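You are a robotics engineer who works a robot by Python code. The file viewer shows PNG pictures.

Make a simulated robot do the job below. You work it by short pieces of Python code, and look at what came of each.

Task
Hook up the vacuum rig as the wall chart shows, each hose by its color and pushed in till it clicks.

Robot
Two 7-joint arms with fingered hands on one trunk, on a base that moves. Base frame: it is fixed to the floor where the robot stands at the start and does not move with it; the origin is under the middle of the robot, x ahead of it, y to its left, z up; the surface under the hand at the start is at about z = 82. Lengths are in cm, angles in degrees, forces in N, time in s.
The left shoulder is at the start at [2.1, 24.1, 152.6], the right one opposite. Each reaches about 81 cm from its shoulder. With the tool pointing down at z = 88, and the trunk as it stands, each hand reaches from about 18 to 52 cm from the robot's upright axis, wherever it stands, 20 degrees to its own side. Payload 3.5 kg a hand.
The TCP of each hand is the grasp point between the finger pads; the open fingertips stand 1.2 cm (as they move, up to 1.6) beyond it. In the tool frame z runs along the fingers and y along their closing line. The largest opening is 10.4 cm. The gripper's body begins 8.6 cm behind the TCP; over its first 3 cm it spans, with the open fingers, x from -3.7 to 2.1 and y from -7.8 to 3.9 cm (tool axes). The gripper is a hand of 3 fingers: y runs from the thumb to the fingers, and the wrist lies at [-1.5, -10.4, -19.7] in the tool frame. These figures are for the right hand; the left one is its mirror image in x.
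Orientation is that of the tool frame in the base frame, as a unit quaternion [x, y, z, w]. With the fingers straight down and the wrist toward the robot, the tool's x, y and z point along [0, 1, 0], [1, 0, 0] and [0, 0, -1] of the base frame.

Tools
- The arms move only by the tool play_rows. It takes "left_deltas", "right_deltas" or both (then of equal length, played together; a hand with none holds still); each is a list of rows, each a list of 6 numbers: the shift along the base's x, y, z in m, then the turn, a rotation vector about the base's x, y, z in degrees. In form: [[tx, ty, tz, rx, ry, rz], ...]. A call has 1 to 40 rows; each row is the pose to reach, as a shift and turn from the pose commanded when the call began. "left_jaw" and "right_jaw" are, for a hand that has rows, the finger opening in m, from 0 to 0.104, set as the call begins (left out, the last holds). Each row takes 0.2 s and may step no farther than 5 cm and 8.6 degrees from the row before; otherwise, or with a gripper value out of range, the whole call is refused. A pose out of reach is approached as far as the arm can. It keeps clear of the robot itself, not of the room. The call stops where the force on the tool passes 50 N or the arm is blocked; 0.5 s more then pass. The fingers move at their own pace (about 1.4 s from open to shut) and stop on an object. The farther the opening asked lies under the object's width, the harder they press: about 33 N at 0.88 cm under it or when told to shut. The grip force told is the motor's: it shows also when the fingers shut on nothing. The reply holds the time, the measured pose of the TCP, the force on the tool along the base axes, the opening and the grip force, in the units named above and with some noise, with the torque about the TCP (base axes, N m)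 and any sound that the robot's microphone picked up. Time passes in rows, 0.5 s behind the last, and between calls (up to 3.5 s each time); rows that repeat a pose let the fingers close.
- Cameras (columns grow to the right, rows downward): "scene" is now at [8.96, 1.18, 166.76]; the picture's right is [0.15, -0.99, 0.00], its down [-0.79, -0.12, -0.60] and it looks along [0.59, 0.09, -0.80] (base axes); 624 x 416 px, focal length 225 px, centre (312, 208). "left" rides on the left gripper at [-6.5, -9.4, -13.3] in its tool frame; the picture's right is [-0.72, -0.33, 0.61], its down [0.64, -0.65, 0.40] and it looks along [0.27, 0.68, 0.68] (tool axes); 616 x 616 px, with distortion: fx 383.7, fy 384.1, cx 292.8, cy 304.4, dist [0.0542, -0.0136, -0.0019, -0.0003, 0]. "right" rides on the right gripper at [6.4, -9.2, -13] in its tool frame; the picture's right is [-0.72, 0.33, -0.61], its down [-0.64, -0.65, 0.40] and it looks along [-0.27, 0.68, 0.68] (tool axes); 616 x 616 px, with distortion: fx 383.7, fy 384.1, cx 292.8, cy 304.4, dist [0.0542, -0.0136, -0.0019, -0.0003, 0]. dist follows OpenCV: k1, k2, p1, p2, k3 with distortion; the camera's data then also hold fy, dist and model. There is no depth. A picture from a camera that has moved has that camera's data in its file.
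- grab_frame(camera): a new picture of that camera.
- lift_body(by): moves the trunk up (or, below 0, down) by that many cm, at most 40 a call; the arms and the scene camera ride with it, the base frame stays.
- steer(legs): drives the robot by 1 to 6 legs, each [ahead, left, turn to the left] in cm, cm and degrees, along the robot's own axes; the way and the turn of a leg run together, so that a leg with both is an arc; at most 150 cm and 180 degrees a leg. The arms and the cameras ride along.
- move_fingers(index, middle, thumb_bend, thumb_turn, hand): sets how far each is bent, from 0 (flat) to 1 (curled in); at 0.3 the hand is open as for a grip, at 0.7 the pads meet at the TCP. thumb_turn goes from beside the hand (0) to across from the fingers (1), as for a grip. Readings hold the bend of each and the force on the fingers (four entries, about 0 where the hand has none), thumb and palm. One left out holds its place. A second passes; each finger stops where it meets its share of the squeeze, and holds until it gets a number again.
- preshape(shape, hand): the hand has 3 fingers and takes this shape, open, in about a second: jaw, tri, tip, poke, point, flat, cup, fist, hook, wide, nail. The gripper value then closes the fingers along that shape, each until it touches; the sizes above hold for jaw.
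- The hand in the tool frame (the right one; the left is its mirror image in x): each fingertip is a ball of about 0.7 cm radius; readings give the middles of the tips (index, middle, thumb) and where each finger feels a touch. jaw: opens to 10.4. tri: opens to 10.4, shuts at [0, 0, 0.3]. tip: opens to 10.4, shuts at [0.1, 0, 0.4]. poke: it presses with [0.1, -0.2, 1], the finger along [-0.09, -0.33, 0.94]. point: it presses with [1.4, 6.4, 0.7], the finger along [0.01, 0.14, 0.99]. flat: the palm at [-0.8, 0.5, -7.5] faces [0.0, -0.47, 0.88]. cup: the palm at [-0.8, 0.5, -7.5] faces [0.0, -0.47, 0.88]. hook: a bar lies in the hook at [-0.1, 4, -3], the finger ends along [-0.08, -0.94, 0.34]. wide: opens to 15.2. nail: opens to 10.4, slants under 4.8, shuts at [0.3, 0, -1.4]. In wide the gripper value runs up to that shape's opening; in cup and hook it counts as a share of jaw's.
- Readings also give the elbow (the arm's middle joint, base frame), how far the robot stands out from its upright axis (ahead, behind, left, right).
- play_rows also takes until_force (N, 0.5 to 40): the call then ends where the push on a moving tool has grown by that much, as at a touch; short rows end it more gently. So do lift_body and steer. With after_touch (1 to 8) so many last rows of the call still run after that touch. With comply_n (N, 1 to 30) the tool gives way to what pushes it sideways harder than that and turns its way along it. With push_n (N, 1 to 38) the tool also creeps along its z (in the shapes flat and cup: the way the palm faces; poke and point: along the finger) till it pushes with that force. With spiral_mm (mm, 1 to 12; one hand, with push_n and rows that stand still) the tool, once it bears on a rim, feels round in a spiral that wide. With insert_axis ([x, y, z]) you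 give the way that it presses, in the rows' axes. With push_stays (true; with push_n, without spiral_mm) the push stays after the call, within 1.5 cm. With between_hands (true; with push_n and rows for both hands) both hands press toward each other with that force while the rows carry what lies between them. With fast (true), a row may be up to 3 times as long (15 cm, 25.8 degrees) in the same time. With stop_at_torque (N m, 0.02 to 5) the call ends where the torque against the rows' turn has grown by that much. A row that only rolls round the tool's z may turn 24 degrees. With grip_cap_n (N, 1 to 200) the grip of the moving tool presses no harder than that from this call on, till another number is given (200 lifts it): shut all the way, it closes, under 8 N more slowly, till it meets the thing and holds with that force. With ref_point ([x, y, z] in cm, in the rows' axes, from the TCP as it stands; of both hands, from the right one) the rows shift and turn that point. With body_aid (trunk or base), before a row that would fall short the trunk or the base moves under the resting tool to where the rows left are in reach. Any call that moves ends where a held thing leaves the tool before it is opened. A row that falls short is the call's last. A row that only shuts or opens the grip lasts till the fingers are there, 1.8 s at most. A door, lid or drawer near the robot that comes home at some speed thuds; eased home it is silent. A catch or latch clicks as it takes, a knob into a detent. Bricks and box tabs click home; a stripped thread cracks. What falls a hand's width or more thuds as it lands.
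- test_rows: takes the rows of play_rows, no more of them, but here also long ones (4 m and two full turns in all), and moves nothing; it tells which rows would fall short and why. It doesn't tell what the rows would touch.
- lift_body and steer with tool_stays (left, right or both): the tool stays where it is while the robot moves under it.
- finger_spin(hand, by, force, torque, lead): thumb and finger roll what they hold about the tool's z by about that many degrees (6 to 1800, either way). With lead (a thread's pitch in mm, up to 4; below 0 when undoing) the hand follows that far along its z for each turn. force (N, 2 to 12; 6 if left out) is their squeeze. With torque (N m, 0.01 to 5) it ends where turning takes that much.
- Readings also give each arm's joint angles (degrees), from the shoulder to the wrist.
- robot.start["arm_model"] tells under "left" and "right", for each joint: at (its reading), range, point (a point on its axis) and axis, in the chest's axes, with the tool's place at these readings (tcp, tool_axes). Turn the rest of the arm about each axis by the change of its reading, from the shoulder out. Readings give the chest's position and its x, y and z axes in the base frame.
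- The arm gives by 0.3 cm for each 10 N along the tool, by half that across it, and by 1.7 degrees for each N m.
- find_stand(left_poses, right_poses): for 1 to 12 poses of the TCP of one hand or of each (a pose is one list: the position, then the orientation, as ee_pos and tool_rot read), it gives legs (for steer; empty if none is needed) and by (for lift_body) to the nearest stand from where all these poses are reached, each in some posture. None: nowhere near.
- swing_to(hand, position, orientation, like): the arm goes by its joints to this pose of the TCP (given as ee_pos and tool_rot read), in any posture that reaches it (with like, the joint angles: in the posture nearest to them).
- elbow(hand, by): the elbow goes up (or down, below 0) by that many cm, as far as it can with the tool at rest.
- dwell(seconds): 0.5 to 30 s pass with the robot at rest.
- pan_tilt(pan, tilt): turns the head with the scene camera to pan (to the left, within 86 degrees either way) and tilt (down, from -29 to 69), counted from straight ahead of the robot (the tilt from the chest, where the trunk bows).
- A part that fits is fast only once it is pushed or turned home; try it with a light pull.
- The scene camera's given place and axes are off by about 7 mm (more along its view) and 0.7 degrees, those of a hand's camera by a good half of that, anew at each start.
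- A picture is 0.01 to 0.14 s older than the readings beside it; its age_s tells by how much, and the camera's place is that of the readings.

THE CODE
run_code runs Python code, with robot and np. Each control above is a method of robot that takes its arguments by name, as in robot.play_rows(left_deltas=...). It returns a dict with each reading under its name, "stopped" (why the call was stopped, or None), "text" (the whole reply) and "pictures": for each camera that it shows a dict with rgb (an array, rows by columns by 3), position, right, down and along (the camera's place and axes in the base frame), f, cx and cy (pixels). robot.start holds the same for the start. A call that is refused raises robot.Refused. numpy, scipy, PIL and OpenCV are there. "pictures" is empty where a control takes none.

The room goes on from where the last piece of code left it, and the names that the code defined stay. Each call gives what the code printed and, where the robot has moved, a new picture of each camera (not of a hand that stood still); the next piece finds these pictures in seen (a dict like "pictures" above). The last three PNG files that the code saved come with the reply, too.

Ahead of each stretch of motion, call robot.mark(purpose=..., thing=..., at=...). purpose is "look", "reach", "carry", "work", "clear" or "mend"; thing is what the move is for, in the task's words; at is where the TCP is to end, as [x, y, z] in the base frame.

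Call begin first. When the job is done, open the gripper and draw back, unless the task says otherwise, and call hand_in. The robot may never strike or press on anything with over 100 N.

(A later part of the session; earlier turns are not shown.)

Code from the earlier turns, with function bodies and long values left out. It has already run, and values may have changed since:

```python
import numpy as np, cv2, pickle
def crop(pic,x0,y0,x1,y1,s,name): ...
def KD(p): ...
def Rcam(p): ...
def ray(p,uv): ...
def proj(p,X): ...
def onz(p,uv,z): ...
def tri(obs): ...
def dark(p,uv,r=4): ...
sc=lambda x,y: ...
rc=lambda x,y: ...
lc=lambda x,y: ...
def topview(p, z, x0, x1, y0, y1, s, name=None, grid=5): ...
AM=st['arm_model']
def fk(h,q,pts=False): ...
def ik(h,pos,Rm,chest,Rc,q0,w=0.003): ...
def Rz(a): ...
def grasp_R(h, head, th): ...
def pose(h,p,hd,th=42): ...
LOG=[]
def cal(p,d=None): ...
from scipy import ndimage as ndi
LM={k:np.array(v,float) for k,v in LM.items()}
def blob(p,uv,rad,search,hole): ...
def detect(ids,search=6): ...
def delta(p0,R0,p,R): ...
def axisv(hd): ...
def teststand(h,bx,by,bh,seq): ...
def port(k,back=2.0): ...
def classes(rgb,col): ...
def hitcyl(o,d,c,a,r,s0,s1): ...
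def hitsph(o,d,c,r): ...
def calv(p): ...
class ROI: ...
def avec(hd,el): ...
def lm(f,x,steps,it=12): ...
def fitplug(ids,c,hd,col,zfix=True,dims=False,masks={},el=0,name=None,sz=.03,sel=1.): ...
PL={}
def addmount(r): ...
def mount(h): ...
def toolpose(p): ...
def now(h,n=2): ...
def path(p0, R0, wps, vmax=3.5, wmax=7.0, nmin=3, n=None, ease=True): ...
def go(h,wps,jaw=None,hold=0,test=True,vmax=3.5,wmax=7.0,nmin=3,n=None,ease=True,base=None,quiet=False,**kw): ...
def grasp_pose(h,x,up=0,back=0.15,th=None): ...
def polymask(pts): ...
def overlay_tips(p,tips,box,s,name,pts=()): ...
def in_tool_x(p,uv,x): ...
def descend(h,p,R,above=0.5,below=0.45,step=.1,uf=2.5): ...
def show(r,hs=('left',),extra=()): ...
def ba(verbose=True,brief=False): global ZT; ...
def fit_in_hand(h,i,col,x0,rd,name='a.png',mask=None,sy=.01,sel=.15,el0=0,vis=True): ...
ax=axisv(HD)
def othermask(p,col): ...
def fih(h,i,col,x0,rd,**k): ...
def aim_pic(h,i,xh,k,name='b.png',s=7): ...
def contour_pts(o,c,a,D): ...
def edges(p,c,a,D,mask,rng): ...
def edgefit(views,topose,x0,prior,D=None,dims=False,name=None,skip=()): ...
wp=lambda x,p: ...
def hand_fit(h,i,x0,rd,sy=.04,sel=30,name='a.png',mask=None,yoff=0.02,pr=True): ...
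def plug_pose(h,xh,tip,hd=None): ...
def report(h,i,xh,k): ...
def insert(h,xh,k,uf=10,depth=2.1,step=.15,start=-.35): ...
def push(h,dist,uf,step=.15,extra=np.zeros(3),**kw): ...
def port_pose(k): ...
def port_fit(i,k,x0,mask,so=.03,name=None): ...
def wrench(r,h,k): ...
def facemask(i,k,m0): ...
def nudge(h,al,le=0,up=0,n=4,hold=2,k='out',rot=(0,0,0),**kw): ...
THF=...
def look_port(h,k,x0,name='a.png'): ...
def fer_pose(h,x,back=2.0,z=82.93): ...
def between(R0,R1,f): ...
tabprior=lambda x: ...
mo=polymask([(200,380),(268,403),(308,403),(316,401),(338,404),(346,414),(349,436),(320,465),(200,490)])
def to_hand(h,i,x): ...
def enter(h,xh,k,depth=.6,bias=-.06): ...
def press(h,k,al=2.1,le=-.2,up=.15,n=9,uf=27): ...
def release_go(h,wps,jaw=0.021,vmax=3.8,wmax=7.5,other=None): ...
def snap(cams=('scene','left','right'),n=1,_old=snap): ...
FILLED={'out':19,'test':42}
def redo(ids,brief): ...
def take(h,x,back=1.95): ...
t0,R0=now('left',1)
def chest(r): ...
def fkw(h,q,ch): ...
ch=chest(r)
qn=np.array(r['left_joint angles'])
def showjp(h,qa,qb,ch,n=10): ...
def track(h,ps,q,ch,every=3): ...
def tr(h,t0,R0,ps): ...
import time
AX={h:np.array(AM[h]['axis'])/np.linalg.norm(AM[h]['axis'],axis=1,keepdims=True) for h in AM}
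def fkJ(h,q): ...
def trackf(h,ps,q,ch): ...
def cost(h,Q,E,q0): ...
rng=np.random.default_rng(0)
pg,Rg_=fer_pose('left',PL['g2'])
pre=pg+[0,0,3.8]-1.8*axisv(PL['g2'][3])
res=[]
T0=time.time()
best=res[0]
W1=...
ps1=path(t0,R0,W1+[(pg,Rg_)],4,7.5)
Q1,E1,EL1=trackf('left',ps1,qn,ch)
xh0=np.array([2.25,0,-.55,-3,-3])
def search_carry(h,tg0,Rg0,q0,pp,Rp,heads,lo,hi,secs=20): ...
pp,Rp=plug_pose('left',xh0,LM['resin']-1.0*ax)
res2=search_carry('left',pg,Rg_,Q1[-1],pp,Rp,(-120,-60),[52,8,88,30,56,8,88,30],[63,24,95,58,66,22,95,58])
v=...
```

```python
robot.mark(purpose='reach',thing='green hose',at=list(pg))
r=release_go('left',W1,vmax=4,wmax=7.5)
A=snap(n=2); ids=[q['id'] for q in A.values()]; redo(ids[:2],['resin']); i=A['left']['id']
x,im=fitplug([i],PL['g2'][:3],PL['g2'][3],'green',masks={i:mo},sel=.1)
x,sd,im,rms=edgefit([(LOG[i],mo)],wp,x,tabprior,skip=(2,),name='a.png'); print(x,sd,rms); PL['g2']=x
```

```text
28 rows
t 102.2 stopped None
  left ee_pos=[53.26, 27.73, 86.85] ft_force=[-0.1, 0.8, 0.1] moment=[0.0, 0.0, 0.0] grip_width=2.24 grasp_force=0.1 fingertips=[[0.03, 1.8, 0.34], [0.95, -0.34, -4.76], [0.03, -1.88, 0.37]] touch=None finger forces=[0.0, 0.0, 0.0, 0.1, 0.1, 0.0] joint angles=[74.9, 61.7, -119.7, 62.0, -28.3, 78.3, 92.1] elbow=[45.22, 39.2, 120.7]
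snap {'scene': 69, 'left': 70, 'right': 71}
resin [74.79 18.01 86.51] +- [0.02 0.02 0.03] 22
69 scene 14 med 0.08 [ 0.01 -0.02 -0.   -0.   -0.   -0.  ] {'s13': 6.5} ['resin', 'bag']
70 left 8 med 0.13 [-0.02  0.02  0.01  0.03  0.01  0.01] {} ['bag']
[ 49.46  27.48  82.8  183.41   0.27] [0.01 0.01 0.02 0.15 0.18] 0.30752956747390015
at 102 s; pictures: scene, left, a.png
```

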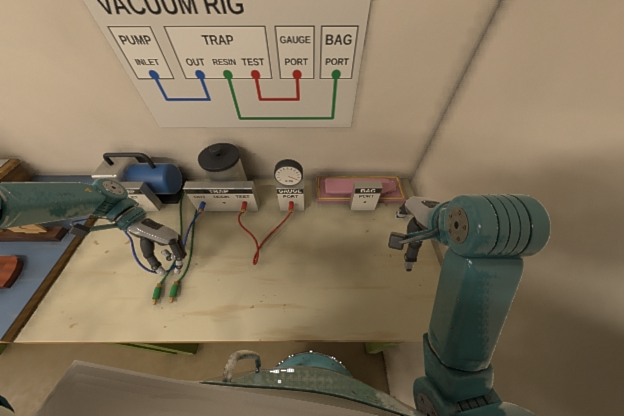

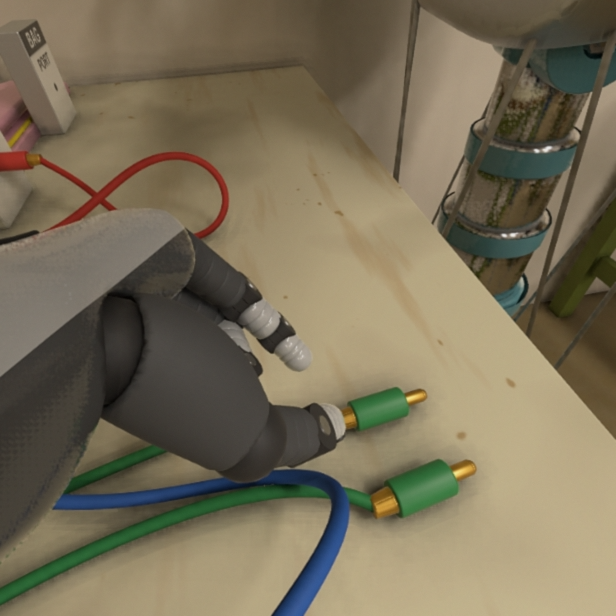

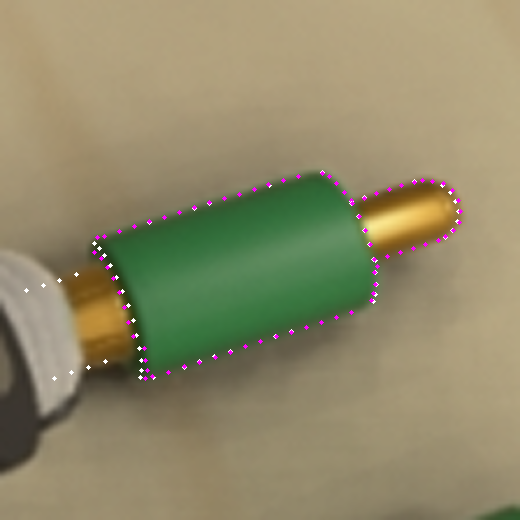

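```python
def colmask(p,col):
    c=p['rgb'].astype(float)+1; c/=c.sum(-1,keepdims=True); r_,g_,b_=c[...,0],c[...,1],c[...,2]
    return {'green':np.clip((g_-r_+.03)/.2,0,1)*(g_>b_+.03),'blue':np.clip((b_-r_+.08)/.3,0,1),'red':np.clip((r_-g_-.08)/.3,0,1)}[col]
def along_ray(p,uv,others,col):
    o,d=ray(calv(p),uv); zs=np.arange(82.2,88,.1); X=o+np.outer((zs-o[2])/d[2],d); s=0
    for q in others:
        u=proj(calv(q),X); s=s+ndi.map_coordinates(ndi.gaussian_filter(colmask(q,col),.7),[u[:,1],u[:,0]],order=1)
    return X[np.argmax(s)],round(float(s.max()),2)
for uv in [(100,502),(200,489),(270,477),(310,479),(332,488),(340,510),(330,550),(300,600)]:
    print(uv,along_ray(LOG[70],uv,[LOG[57],LOG[68],LOG[64]],'blue'))
for uv in [(365,501),(320,491),(250,497),(150,523)]: print('g1 hose',onz(calv(LOG[70]),uv,82.4))
x,im=fitplug([70],PL['g1'][:3],PL['g1'][3],'green',sel=.1)
x,sd,im,rms=edgefit([(LOG[70],None)],wp,x,tabprior,skip=(2,)); print('g1',x); PL['g1']=x
```

```text
(100, 502) (array([63.05, 28.52, 83.  ]), 2.42)
(200, 489) (array([58.85, 28.88, 82.3 ]), 2.22)
(270, 477) (array([55.57, 29.56, 83.1 ]), 2.5)
(310, 479) (array([53.96, 30.62, 84.4 ]), 1.95)
(332, 488) (array([53.6 , 32.19, 87.3 ]), 2.06)
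(340, 510) (array([53.61, 32.99, 87.6 ]), 2.23)
(330, 550) (array([53.79, 32.88, 82.8 ]), 1.87)
(300, 600) (array([55.44, 34.88, 87.9 ]), 0.07)
g1 hose [51.65 31.41 82.4 ]
g1 hose [53.47 30.49 82.4 ]
g1 hose [56.64 29.9  82.4 ]
g1 hose [61.06 29.76 82.4 ]
g1 [ 49.16  31.59  82.76 185.92  -0.01]
at 102 s; pictures: none, as the robot has not moved
```

```python
r=take('left',PL['g2'])
A=snap(('left',),2); i=A['left']['id']
x,sd,im2,rms=edgefit([(LOG[i],THF['left'])],wp,PL['g2'],tabprior,skip=(2,),name='a.png'); print(x,rms,'in hand from table fit',to_hand('left',i,x))
xh=to_hand('left',i,x)+[-.03,-.08,-.12,-1.5,-3]
t0,R0=now('left',1); qn=np.array(r['left_joint angles']); ch=chest(r)
pp,Rp=plug_pose('left',xh,LM['resin']-1.0*ax)
res2=search_carry('left',t0,R0,qn,pp,Rp,(-120,-60),[54,10,89,30,57,10,89,30],[63,24,94,55,65,22,94,55])
for c,v,W,ps,Q,EL in res2[:5]: print(round(c),np.round(v),Q[-1].round(),'max step',np.abs(np.diff(Q,axis=0)).max().round(),'elbow top',EL[:,2].max().round(),len(ps),tr('left',t0,R0,ps+[(pp+3.5*ax,Rp)])[:160])
```

```text
6 rows
t 104.0 stopped None
  left ee_pos=[51.3, 27.45, 83.26] ft_force=[-0.2, 0.1, 0.6] moment=[-0.01, 0.0, -0.02] grip_width=2.24 grasp_force=0.0 fingertips=[[0.03, 1.8, 0.34], [0.95, -0.34, -4.76], [0.03, -1.88, 0.37]] touch=None finger forces=[0.1, 0.0, 0.0, 0.0, 0.0, 0.1] joint angles=[68.8, 59.2, -119.2, 59.7, -27.0, 75.4, 87.9] elbow=[45.37, 38.41, 118.85]
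target [51.64 27.56 83.2 ] err [ 0.23  0.08 -0.08]
t 105.2 stopped None
  left ee_pos=[51.61, 27.52, 83.27] ft_force=[0.1, 0.5, -0.4] moment=[-0.05, 0.0, -0.03] grip_width=0.7 grasp_force=10.4 fingertips=[[-0.04, 0.93, 0.43], [0.97, -0.24, -4.77], [0.01, -1.13, 0.35]] touch=[[-0.05, 0.33, 0.49], None, [0.04, -0.51, 0.43]] finger forces=[3.8, 0.1, 0.1, 0.0, 4.3, 0.0] joint angles=[68.8, 58.9, -119.1, 59.1, -26.9, 75.7, 87.8] elbow=[45.38, 38.46, 118.81]
snap {'left': 72}
[ 49.42  27.31  82.8  181.8    0.35] 0.26033407436577055 in hand from table fit [ 2.35  0.04 -0.47 -1.76  0.47]
1023 [62. 14. 90. 47. 64. 11. 93. 40.] [  35.   37.  -59.   95.   -5. -101.  162.] max step 14.0 elbow top 122.0 30 every row is in reach
1052 [61. 21. 92. 52. 64. 15. 92. 34.] [  41.   39.  -67.   95.    1. -101.  168.] max step 19.0 elbow top 124.0 30 every row is in reach
1117 [60. 24. 90. 41. 64. 15. 92. 37.] [  35.   37.  -59.   95.   -5. -101.  162.] max step 28.0 elbow top 124.0 30 every row is in reach
1129 [61. 14. 90. 52. 62. 11. 89. 34.] [ 24.  29. -42.  95. -17. -98. 150.] max step 21.0 elbow top 122.0 30 every row is in reach
1130 [60. 18. 89. 46. 60. 12. 93. 34.] [  33.   36.  -56.   95.   -7. -101.  160.] max step 23.0 elbow top 123.0 30 every row is in reach
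at 105 s; pictures: scene, left, a.png
```

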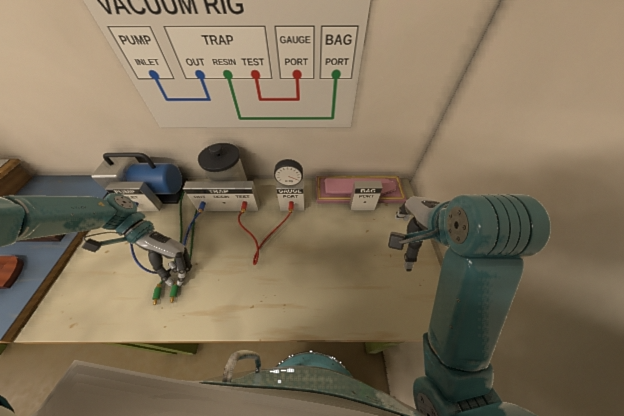

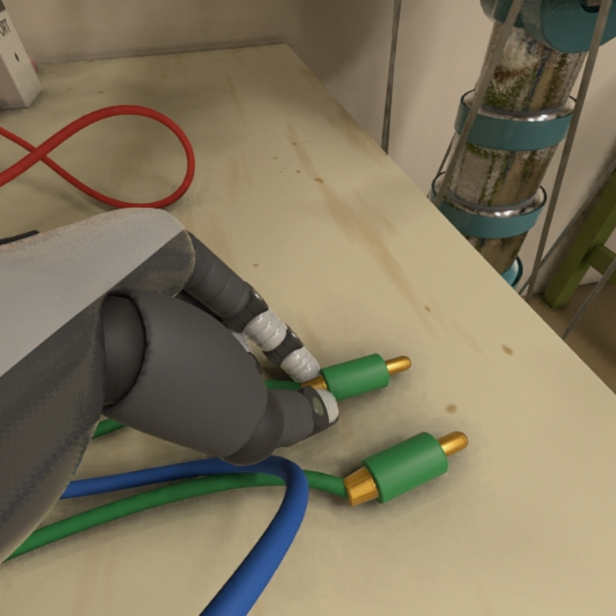

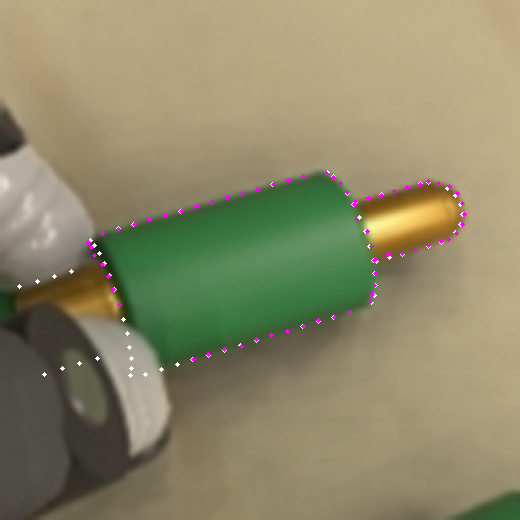

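```python
res2=search_carry('left',t0,R0,qn,pp,Rp,(-120,-60),[60,13,89.5,38,62,13,90,30],[63.5,18,92,50,65,18,93,42],secs=12)
c,v,W,ps,Q,EL=res2[0]; print(round(c),np.round(v,1),Q[-1].round(),'max step',np.abs(np.diff(Q,axis=0)).max().round())
robot.mark(purpose='carry',thing='green hose',at=list(pp))
r=go('left',W,vmax=3,wmax=7,hold=1)
print('target',pp,'now',now('left',1)[0])
A=snap(n=2); ids=[q['id'] for q in A.values()]; redo(ids[:2],['resin']); i=A['left']['id']
x0=fih('left',i,'green',xh,r,vis=False,sel=1.,el0=-3)
xh,im=hand_fit('left',i,x0,r,sy=.003,sel=.6,mask=THF['left'],yoff=0.12); report('left',i,xh,'resin')
aim_pic('left',i,xh,'resin')
```

```text
964 [61.1 16.9 89.6 42.2 65.  15.  90.1 35.4] [  40.   39.  -67.   95.    1. -101.  168.] max step 12.0
31 rows
t 111.7 stopped None
  left ee_pos=[68.47, 18.26, 86.85] ft_force=[-0.4, 0.1, -0.4] moment=[0.01, 0.02, 0.02] grip_width=0.15 grasp_force=4.2 fingertips=[[-0.14, 0.88, 0.47], [0.8, -0.3, -5.74], [0.01, -0.96, 0.24]] touch=[[-0.09, 0.35, 0.6], None, [0.09, -0.54, 0.5]] finger forces=[3.7, 0.1, 0.0, 0.0, 4.0, 0.1] joint angles=[24.8, 36.4, -51.1, 103.1, -12.0, -103.6, 158.7] elbow=[39.18, 31.31, 104.24]
target [68.59 18.28 86.99] now [68.34 18.11 86.85]
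snap {'scene': 73, 'left': 74, 'right': 75}
resin [74.79 18.01 86.51] +- [0.02 0.02 0.03] 24
73 scene 14 med 0.07 [ 0.   -0.01 -0.   -0.   -0.   -0.  ] {'s13': 6.2} ['resin', 'bag']
74 left 2 med 0.11 [ 0.04 -0.   -0.02  0.01 -0.02 -0.01] {} ['resin']
in hand [  2.46   0.04  -0.9    0.32 -10.63] pinch [ 0.27 -0.01 -0.24] world centre [70.83 18.14 86.07] tip [73.61 18.14 85.67]
74 in hand [ 2.33 -0.07 -0.69 -4.17 -4.39] +- [0.01 0.01 0.01 0.18 0.29] rms 0.50 pinch [ 0.27  0.08 -0.24] centre [70.69 18.03 86.27] tip [73.54 17.81 86.17]
tip vs hole: depth -1.24 left -0.27 up -0.33 yaw -1.2 pitch -1.9
hole from tip: along 1.30 left 0.27 up 0.33 plug heading -4.4 pitch -1.9
at 112 s; pictures: scene, left, a.png, b.png
```

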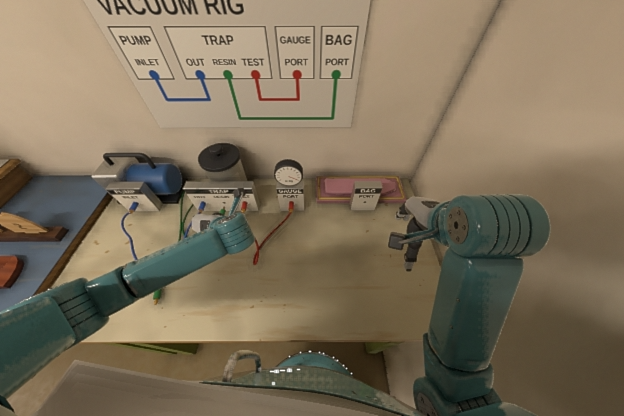

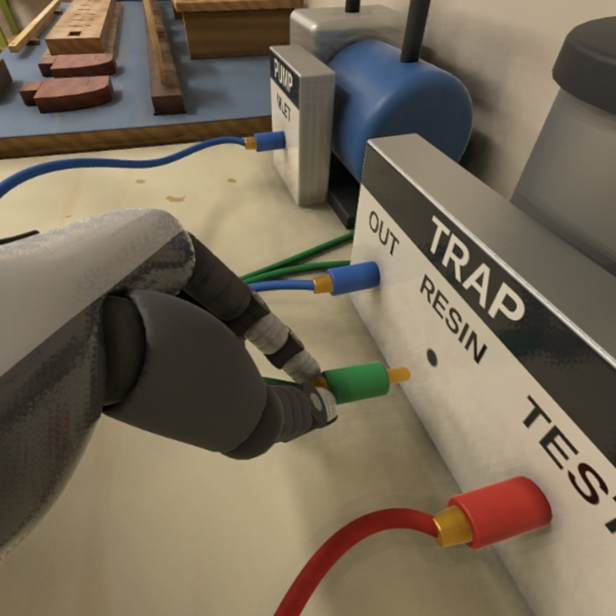

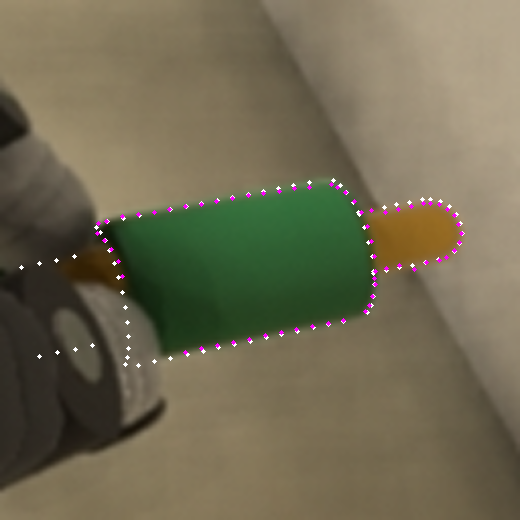

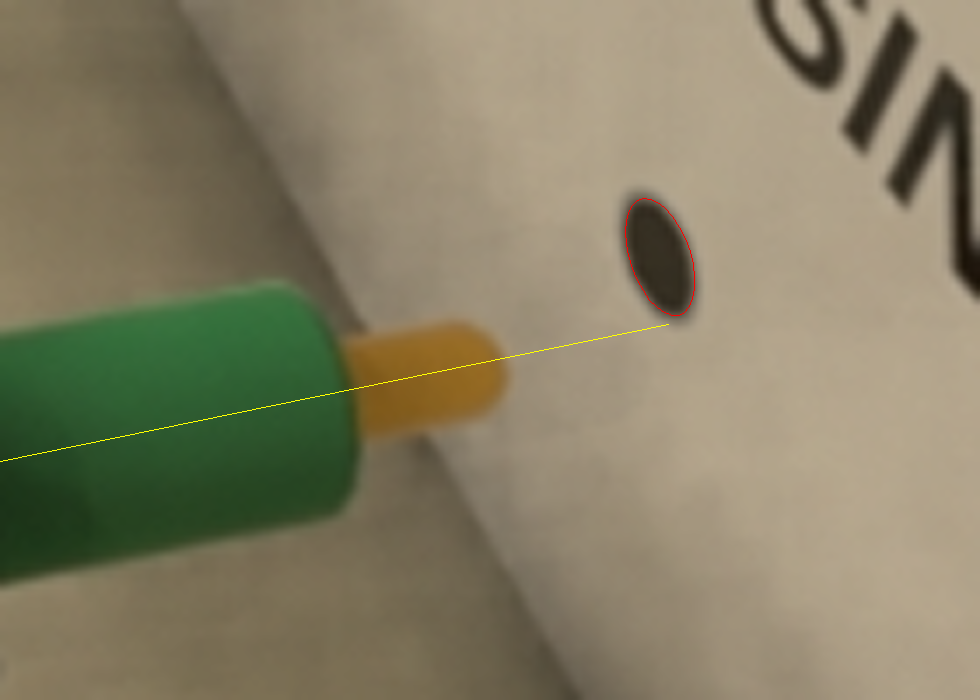

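```python
def debias(h,x,dp=2.0,dy=1.2):
    sg=1 if h=='left' else -1
    piv=x[:3]-2.0*avec(x[3],x[4]); y=np.r_[0,0,0,x[3]-sg*dy,x[4]+dp]; y[:3]=piv+2.0*avec(y[3],y[4])+[-.03,0,0]; return y
xf,im=hand_fit('left',i,x0,r,sy=.003,mask=THF['left'],yoff=0.12,name='c.png'); report('left',i,xf,'resin')
xh=debias('left',xf); print(xh); report('left',i,xh,'resin')
p,R=plug_pose('left',xh,LM['resin']-.35*ax); t0,R0=now('left',1)
print(tr('left',t0,R0,path(t0,R0,[(p,R),(p+3.2*ax,R)],1,2)))
robot.mark(purpose='work',thing='green hose',at=list(plug_pose('left',xh,LM['resin']+1.45*ax)[0]))
FILLED['resin']=len(LOG)
r=enter('left',xh,'resin',depth=.65)
x=look_port('left','resin',[.4,0,0,0,0]); i=len(LOG)-1
x2,im=hand_fit('left',i,xh,r,sy=.003,mask=facemask(i,'resin',THF['left']),yoff=0.13,name='b.png'); report('left',i,x2,'resin')
```

```text
74 in hand [ 2.35 -0.05 -0.72 -3.52 -6.46] +- [0.01 0.01 0.01 0.16 0.22] rms 0.38 pinch [ 0.27  0.08 -0.24] centre [70.72 18.05 86.23] tip [73.57 17.86 86.04]
tip vs hole: depth -1.21 left -0.21 up -0.47 yaw -0.5 pitch -4.0
[ 2.33 -0.09 -0.65 -4.72 -4.46]
tip vs hole: depth -1.23 left -0.32 up -0.30 yaw -1.7 pitch -2.0
every row is in reach
t 114.0 stopped None
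  left ee_pos=[70.08, 18.44, 87.21] ft_force=[-3.2, 0.0, 0.4] moment=[0.0, 0.01, -0.02] grip_width=0.14 grasp_force=9.8 fingertips=[[-0.14, 0.88, 0.47], [0.75, -0.23, -5.81], [0.13, -0.98, 0.26]] touch=[[-0.09, 0.39, 0.67], None, [0.07, -0.41, 0.51]] finger forces=[6.7, 0.0, 0.1, 0.0, 7.1, 0.0] joint angles=[18.4, 27.0, -37.0, 98.8, -24.0, -99.0, 148.7] elbow=[36.72, 27.73, 101.28]
  F along,left,up [-3.19 -0.18  0.4 ]  M at hole (roll,pitch,yaw) [ 0.    0.01 -0.01]
target [70.21 18.11 86.98] now [70.07 18.19 87.02]
snap {'left': 76}
76 depth,left,up,yaw,pitch [ 0.52  0.02 -0.01 -2.43  3.43] +- [0.02 0.01 0.02 0.63 0.89] rms 0.30 centre [72.47 18.26 86.36]
76 in hand [ 2.31 -0.04 -0.77 -3.33 -6.68] +- [0.01 0.01 0.02 0.23 0.31] rms 0.31 pinch [ 0.23  0.08 -0.28] centre [72.42 18.21 86.43] tip [75.28 18.13 86.31]
tip vs hole: depth 0.48 left 0.15 up -0.20 yaw 1.5 pitch -2.4
at 114 s; pictures: scene, left, c.png, a.png, b.png
```

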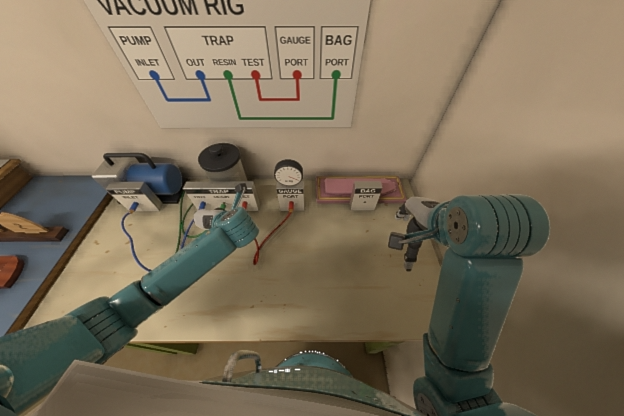

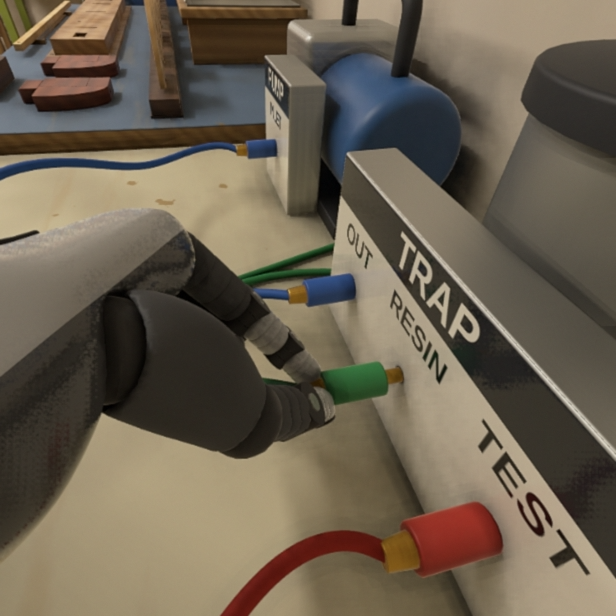

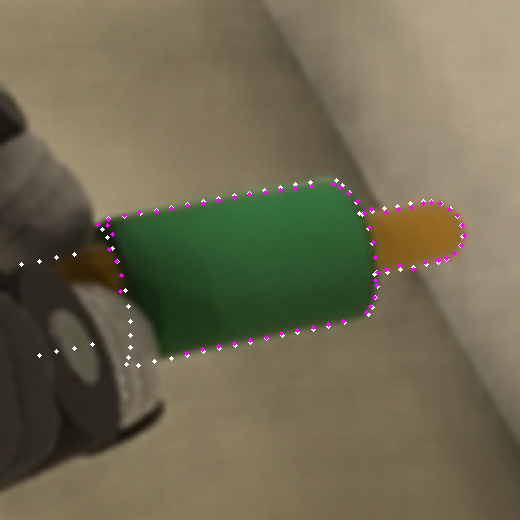

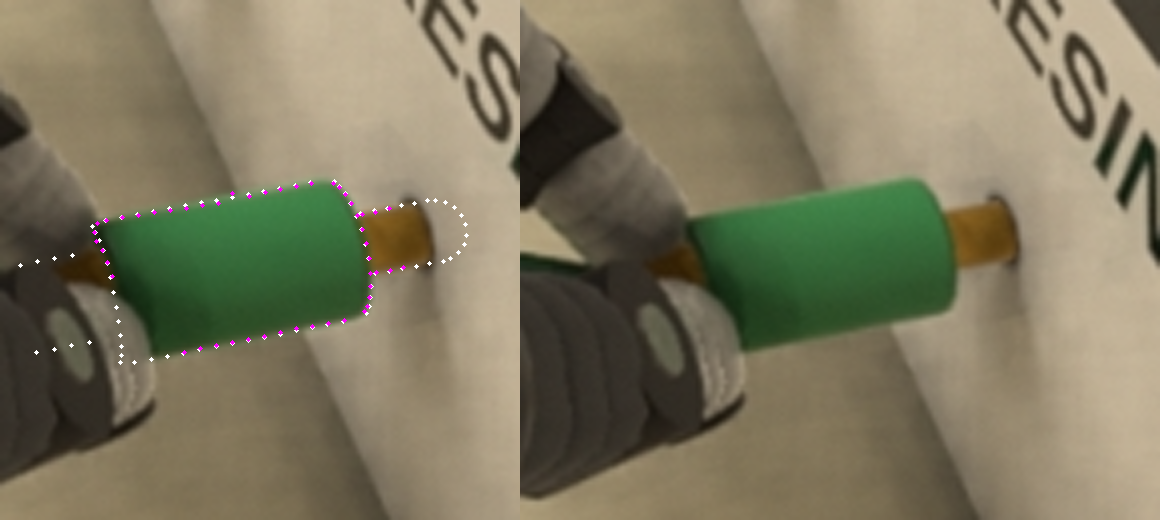

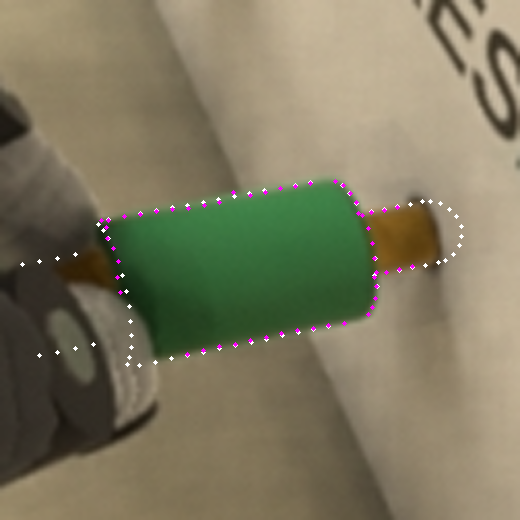

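```python
r=press('left','resin',al=2.0,le=-.33,up=.12)
x=look_port('left','resin',[1.3,0,0,0,0])
```

```text
t 116.4 stopped None
  left ee_pos=[71.42, 18.09, 87.18] ft_force=[-19.8, 2.9, 2.5] moment=[0.03, 0.09, 0.14] grip_width=0.08 grasp_force=4.8 fingertips=[[-0.14, 0.88, 0.47], [0.89, -0.44, -5.44], [0.21, -0.83, 0.28]] touch=[[-0.24, 0.72, 0.75], None, [0.11, -0.33, 0.61]] finger forces=[16.6, 0.0, 0.0, 0.0, 6.0, 0.1] joint angles=[20.8, 25.5, -36.6, 95.4, -23.7, -98.4, 147.5] elbow=[37.72, 26.92, 101.37]
  > heard: snap
  F along,left,up [-19.17   1.67   3.16]  M at hole (roll,pitch,yaw) [0.01 0.08 0.06]
snap {'left': 77}
77 depth,left,up,yaw,pitch [ 1.51 -0.   -0.01 -9.12 14.48] +- [0.02 0.01 0.02 2.11 2.77] rms 0.18 centre [73.51 18.29 86.16]
at 116 s; pictures: scene, left, a.png
```

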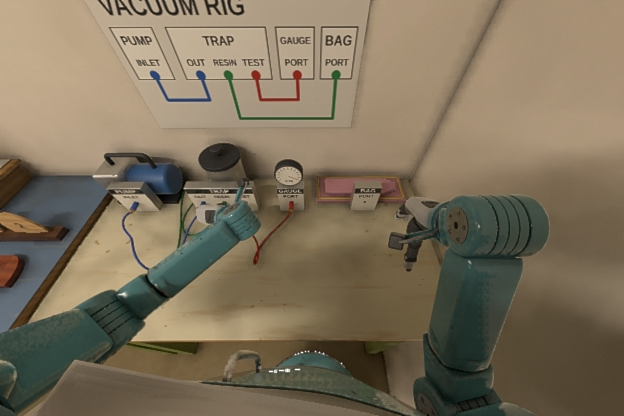

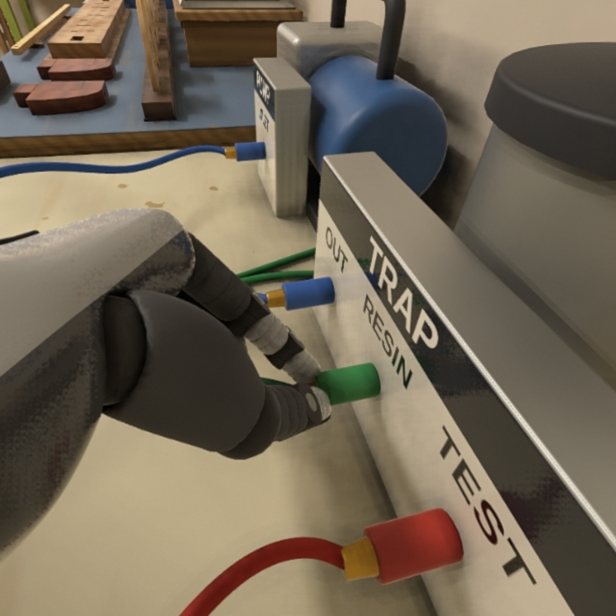

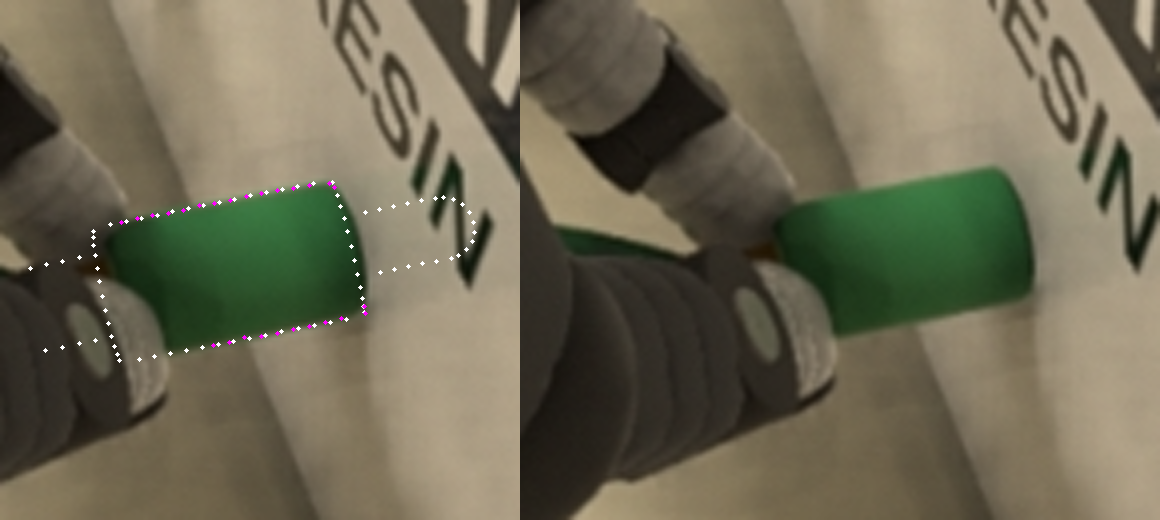

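```python
r=nudge('left',-1.45,.35,-.15,n=4,hold=2,k='resin')
x=look_port('left','resin',[1.45,0,0,0,0])
if x[0]>1.3:
    t0,R0=now('left',1)
    robot.mark(purpose='clear',thing='green hose',at=[59,25,102])
    r=release_go('left',[(t0+[-1.2,0,3],R0),([59,25,102],Rz(-12)@R0)],jaw=0.035)
    A=snap(n=2); ids=[q['id'] for q in A.values()]; redo(ids[:1],['bag'])
    topview(calv(A['scene']),82.4,36,90,-32,52,13,'b.png');
```

```text
t 117.7 stopped None
  left ee_pos=[71.03, 18.26, 87.26] ft_force=[3.9, -0.6, 1.2] moment=[0.03, -0.04, 0.0] grip_width=0.06 grasp_force=5.3 fingertips=[[-0.11, 0.83, 0.4], [0.89, -0.44, -5.44], [-0.01, -0.85, 0.35]] touch=[[0.01, 0.35, 0.64], None, [0.15, -0.29, 0.66]] finger forces=[4.9, 0.0, 0.0, 0.0, 4.3, 0.0] joint angles=[19.2, 26.2, -36.3, 97.3, -24.4, -97.9, 148.2] elbow=[37.06, 27.16, 101.14]
  F along,left,up [ 3.89 -0.22  0.94]  M at hole (roll,pitch,yaw) [0.03 0.03 0.01]
snap {'left': 78}
78 depth,left,up,yaw,pitch [ 1.43  0.07  0.02 -2.86  4.92] +- [0.02 0.01 0.02 0.86 1.2 ] rms 0.35 centre [73.38 18.23 86.41]
left hand would fall short: row 8, 9 (row 8: joint 4 at its end (1 is at the shoulder); short by 1.3 cm and 1.0 degrees; the last pose is in reach with the trunk moved by 5.0 cm; with body_aid the robot looks for a place from which the rows are in reach)
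left fingertips at the last pose, as now bent (base frame): [[59.3, 25.9, 101.6], [54.6, 25.6, 105.3], [58.9, 24.3, 101.6]]
Traceback (most recent call last):
  File "code72", line 7, in <module>
    r=release_go('left',[(t0+[-1.2,0,3],R0),([59,25,102],Rz(-12)@R0)],jaw=0.035)
  File "code50", line 6, in release_go
    if not t['text'].startswith('every row'): print(t['text']); raise RuntimeError('reach')
                                                                ^^^^^^^^^^^^^^^^^^^^^^^^^^^
RuntimeError: reach
at 118 s; pictures: scene, left, a.png
```

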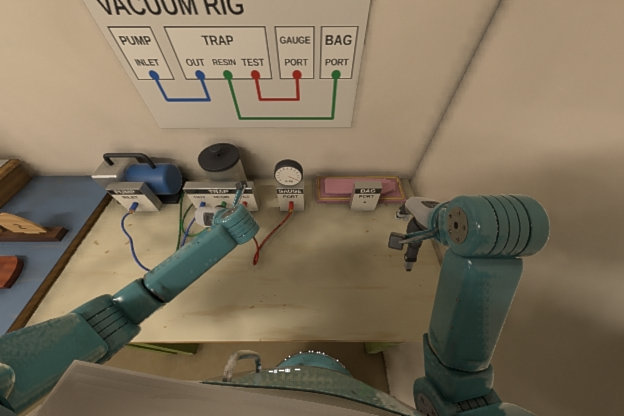

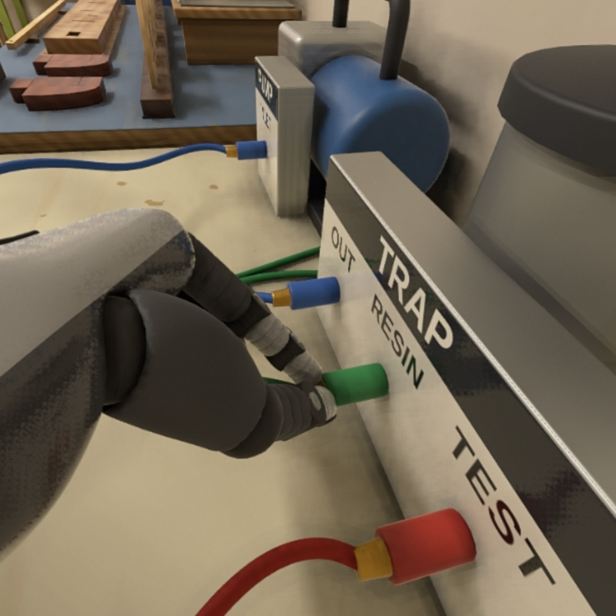

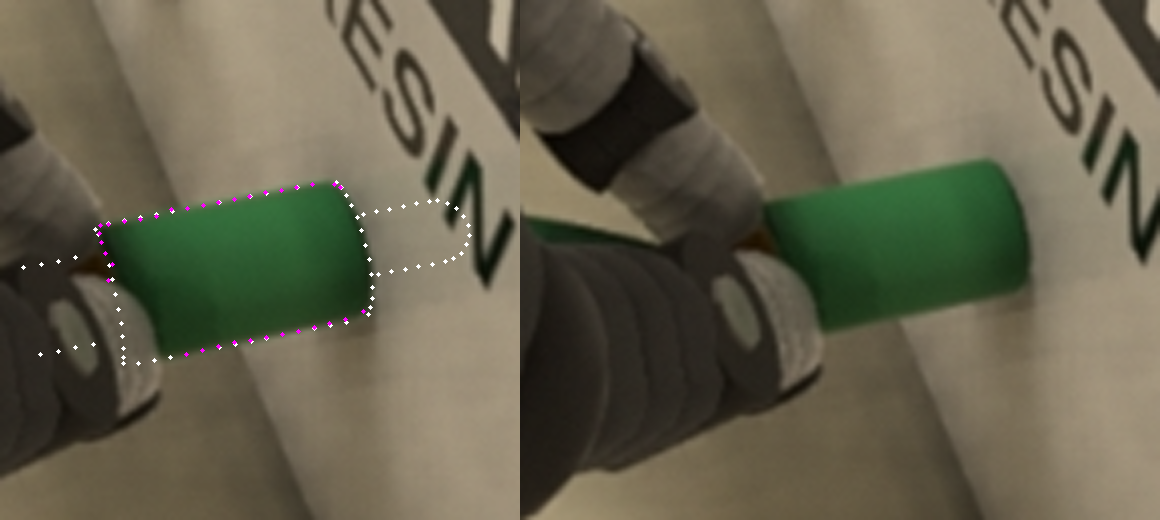

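```python
ch=chest(r); B0=np.array(r['robot x, y, heading']); print(B0,ch[0])
def moved(bx,by,bh):
    Rm=Rz(bh-B0[2]); b0=np.array([B0[0],B0[1],0]); b1=np.array([bx,by,0])
    return (lambda p:Rm@(np.array(p)-b0)+b1),(lambda p:Rm.T@(np.array(p)-b1)+b0),Rm
TH=38
qr=np.array(r['right_joint angles']); tr0,Rr0=now('right',1)
pgR,RgR=fer_pose('right',PL['g1']); preR=pgR+[0,0,3.8]-1.8*axisv(PL['g1'][3])
xhR=np.array([2.28,0,-.58,3,-4]); ppB,RpB=plug_pose('right',xhR,LM['bag']-1.0*ax)
for s in [(17,18,5),(17,22,3),(17,24,8),(17,20,10),(17,26,0)]:
    fw,bw,Rm=moved(*s); c2=(fw(ch[0]),Rm@ch[1])
    t1,R1=fw(tr0),Rm@Rr0
    W=[((t1+preR)/2+[0,0,3],between(R1,RgR,.55)),(preR,RgR),(pgR,RgR)]
    ps=path(t1,R1,W,4,7.5); Q,E,EL=trackf('right',ps,qr,c2)
    W2=[(pgR+[-1.5,-.5,2.5],RgR),([46,18,89],grasp_R('right',140,TH)),([50,-5,92],grasp_R('right',70,TH)),([59,-22,91],grasp_R('right',15,TH)),(ppB-2.8*ax+[0,0,.6],RpB),(ppB,RpB),(ppB+3.5*ax,RpB)]
    ps2=path(pgR,RgR,W2,3,7); Q2,E2,EL2=trackf('right',ps2,Q[-1],c2)
    print(s,'pick',Q[-1].round(),E.max().round(2),len(ps),'| bag',Q2[-1].round(),E2.max().round(2),len(ps2),'step',np.abs(np.diff(Q2,axis=0)).max().round(),'elbow y min',EL2[:,1].min().round(),'z',EL2[:,2].min().round(),EL2[:,2].max().round())
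    back=lambda ps:[(bw(a),Rm.T@b) for a,b in ps]
    print('    ',tr('right',tr0,Rr0,back(ps[::2]+[ps[-1]]+ps2[1::2]+[ps2[-1]]))[:230])
t0,R0=now('left',1)
for p,Rr_ in (([62,27,99],Rz(-12)@R0),([62,30,100],Rz(-25)@R0),([60,30,100],Rz(-40)@R0)):
    print(p,tr('left',t0,R0,path(t0,R0,[(t0+[-1.2,0,3],R0),(p,Rr_)]))[:150],moved(17,22,5)[0](p))
```

```text
[ 15.78  -4.8  -12.  ] [ 18.35  -5.47 127.85]
(17, 18, 5) pick [ 52. -23. -11.  17.  42. -85. -62.] 1.82 16 | bag [ 27. -23.  52.  96. -44. -40.  72.] 5.39 33 step 21.0 elbow y min 1.0 z 98.0 110.0
     right hand would fall short: row 2, 3, 4, 8, 9 (row 2: the arm would meet the robot's body; short by 2.8 cm and 12.0 degrees; another posture of the arm reaches the last pose; with body_aid the robot looks for a place from which t
(17, 22, 3) pick [ 47. -20. -14.  27.  43. -91. -61.] 1.31 17 | bag [ 38. -22.  66.  91. -38. -34.  55.] 4.26 33 step 16.0 elbow y min 3.0 z 98.0 107.0
     right hand would fall short: row 2, 3, 4, 5 (row 2: the arm would meet the robot's body; short by 2.3 cm and 12.0 degrees; another posture of the arm reaches the last pose; with body_aid the robot looks for a place from which the 
(17, 24, 8) pick [  36.  -13.  -13.   49.   44. -100.  -55.] 1.36 16 | bag [ 38. -17.  73.  93. -30. -35.  47.] 0.0 33 step 13.0 elbow y min 4.0 z 98.0 104.0
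     right hand would fall short: row 2, 3, 4 (row 2: the arm would meet the robot's body; short by 2.0 cm and 12.0 degrees; another posture of the arm reaches the last pose; with body_aid the robot looks for a place from which the row
(17, 20, 10) pick [ 39. -17. -11.  42.  42. -95. -55.] 0.9 16 | bag [ 35. -22.  70.  98. -34. -36.  54.] 4.36 33 step 14.0 elbow y min 2.0 z 98.0 105.0
     right hand would fall short: row 2, 3 (row 2: the arm would meet the robot's body; short by 2.2 cm and 12.0 degrees; another posture of the arm reaches the last pose; with body_aid the robot looks for a place from which the rows a
(17, 26, 0) pick [ 44. -18. -17.  33.  45. -96. -62.] 1.77 17 | bag [ 41. -18.  68.  85. -36. -33.  50.] 0.0 33 step 15.0 elbow y min 4.0 z 98.0 106.0
     right hand would fall short: row 2, 3, 4, 5 (row 2: the arm would meet the robot's body; short by 2.1 cm and 12.0 degrees; another posture of the arm reaches the last pose; with body_aid the robot looks for a place from which the 
[62, 27, 99] every row is in reach [51.9  65.92 99.  ]
[62, 30, 100] every row is in reach [ 51.03  68.79 100.  ]
[60, 30, 100] every row is in reach [ 49.11  68.21 100.  ]
at 118 s; pictures: scene
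```

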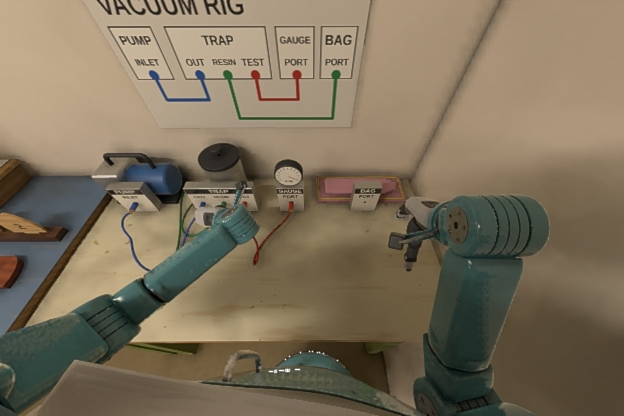

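```python
robot.mark(purpose='clear',thing='green hose',at=[62,25,99])
r=release_go('left',[(t0+[-1.2,0,3],R0),([62,25,99],Rz(-20)@R0)],jaw=0.035)
A=snap(n=2); ids=[q['id'] for q in A.values()]; redo(ids[:1],['bag'])
topview(calv(A['scene']),82.4,36,90,-32,52,13,'b.png')
ch=chest(r); s=(16.4,24,8)
fw,bw,Rm=moved(*s); c2=(fw(ch[0]),Rm@ch[1]); t1,R1=fw(tr0),Rm@Rr0
W=[((t1+preR)/2+[0,0,3],between(R1,RgR,.55)),(preR,RgR),(pgR,RgR)]; ps=path(t1,R1,W,4,7.5)
back=lambda ps:[(bw(a),Rm.T@b) for a,b in ps]
print(tr('right',tr0,Rr0,back(ps[::2]+[ps[-1]]+ps2[1::2]+[ps2[-1]]))[:400])
```

```text
8 rows
t 121.5 stopped None
  left ee_pos=[61.81, 25.16, 98.65] ft_force=[0.2, -0.6, 1.0] moment=[0.0, -0.01, 0.01] grip_width=3.55 grasp_force=0.1 fingertips=[[-0.04, 2.54, 0.36], [0.91, -0.23, -4.74], [0.02, -2.61, 0.36]] touch=None finger forces=[0.0, 0.1, 0.0, 0.1, 0.0, 0.0] joint angles=[-12.4, 56.1, -10.7, 140.8, -6.3, -92.6, 138.5] elbow=[28.48, 42.47, 110.33]
snap {'scene': 79, 'left': 80, 'right': 81}
bag [ 72.29 -25.88  86.48] +- [0.05 0.04 0.04] 21
79 scene 12 med 0.07 [ 0.01 -0.01  0.01 -0.   -0.   -0.  ] {'s13': 6.0} ['bag']
right hand would fall short: row 2, 3, 4 (row 2: the arm would meet the robot's body; short by 2.0 cm and 12.0 degrees; another posture of the arm reaches the last pose; with body_aid the robot looks for a place from which the rows are in reach)
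at 122 s; pictures: scene, left, b.png
```

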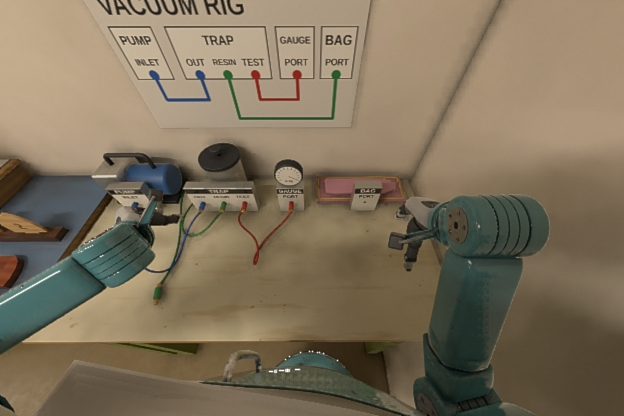

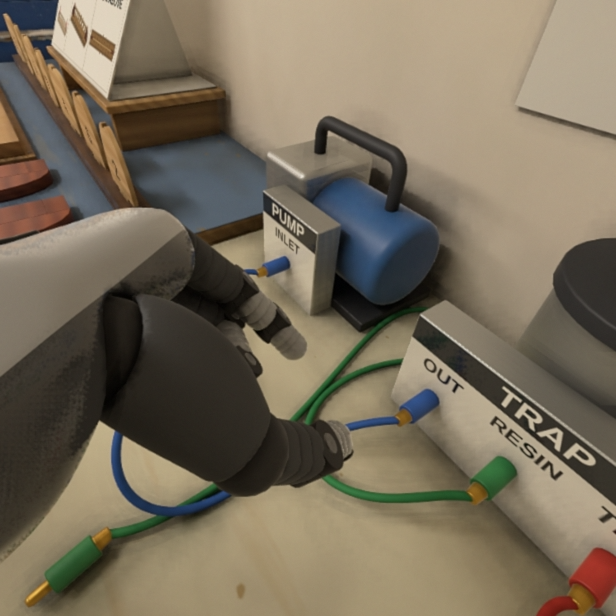

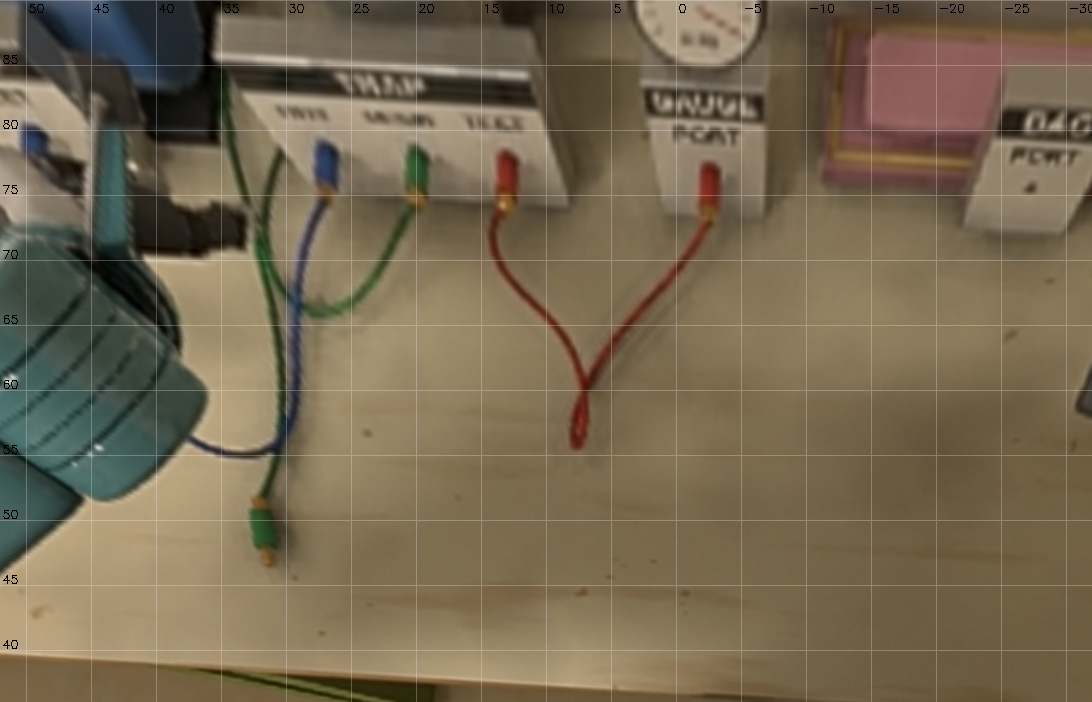

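```python
def Rmid(yaw,tilt):
    # right hand, plug heading yaw, leaning back by tilt
    return grasp_R('right',yaw,tilt)
print('present heading of tool x',np.degrees(np.arctan2(R1[1,0],R1[0,0])),t1)
def search_reach(t1,R1,q0,c2,preR,pgR,RgR,secs=12):
    res=[];T0=time.time()
    while time.time()-T0<secs:
        v=rng.uniform([54,10,92,100,0,51,20,89,125,5],[66,24,99,135,25,62,31,94,175,35])
        W=[(v[:3],Rmid(v[3],v[4])),(v[5:8],Rmid(v[8],v[9])),(preR,RgR)]
        ps=path(t1,R1,W+[(pgR,RgR)],4,7.5); Q,E,EL=trackf('right',ps,q0,c2)
        L=np.linalg.norm(np.diff([t1]+[a for a,b in ps],axis=0),axis=1).sum()
        res.append((cost('right',Q,E,q0)+6*L,v,W,ps,Q,EL))
    res.sort(key=lambda x:x[0]); return res
res3=search_reach(t1,R1,qr,c2,preR,pgR,RgR)
for c,v,W,ps,Q,EL in res3[:6]: print(round(c),np.round(v),Q[-1].round(),len(ps),tr('right',tr0,Rr0,back(ps+ps2[1::2]+[ps2[-1]]))[:200])
```

```text
present heading of tool x 97.97210877228743 [ 56.91  15.15 100.93]
579 [ 61.  21.  96. 133.   5.  59.  30.  90. 167.  24.] [ 38. -12. -16.  46.  48. -98. -55.] 17 every row is in reach
581 [ 60.  21.  96. 114.   7.  59.  27.  92. 158.  11.] [ 38. -11. -19.  46.  51. -97. -54.] 17 every row is in reach
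586 [ 59.  18.  98. 114.   7.  55.  30.  92. 168.  31.] [ 38. -12. -15.  46.  47. -98. -55.] 16 every row is in reach
588 [ 61.  18.  99. 118.   7.  59.  25.  92. 167.  21.] [ 38. -12. -15.  46.  47. -98. -56.] 17 every row is in reach
592 [ 62.  19.  96. 114.  12.  57.  28.  91. 145.  32.] [ 38. -12. -16.  46.  48. -98. -55.] 17 every row is in reach
592 [ 59.  19.  97. 132.   3.  59.  27.  90. 161.   8.] [ 38. -11. -17.  46.  49. -98. -55.] 17 every row is in reach
at 122 s; pictures: scene
```

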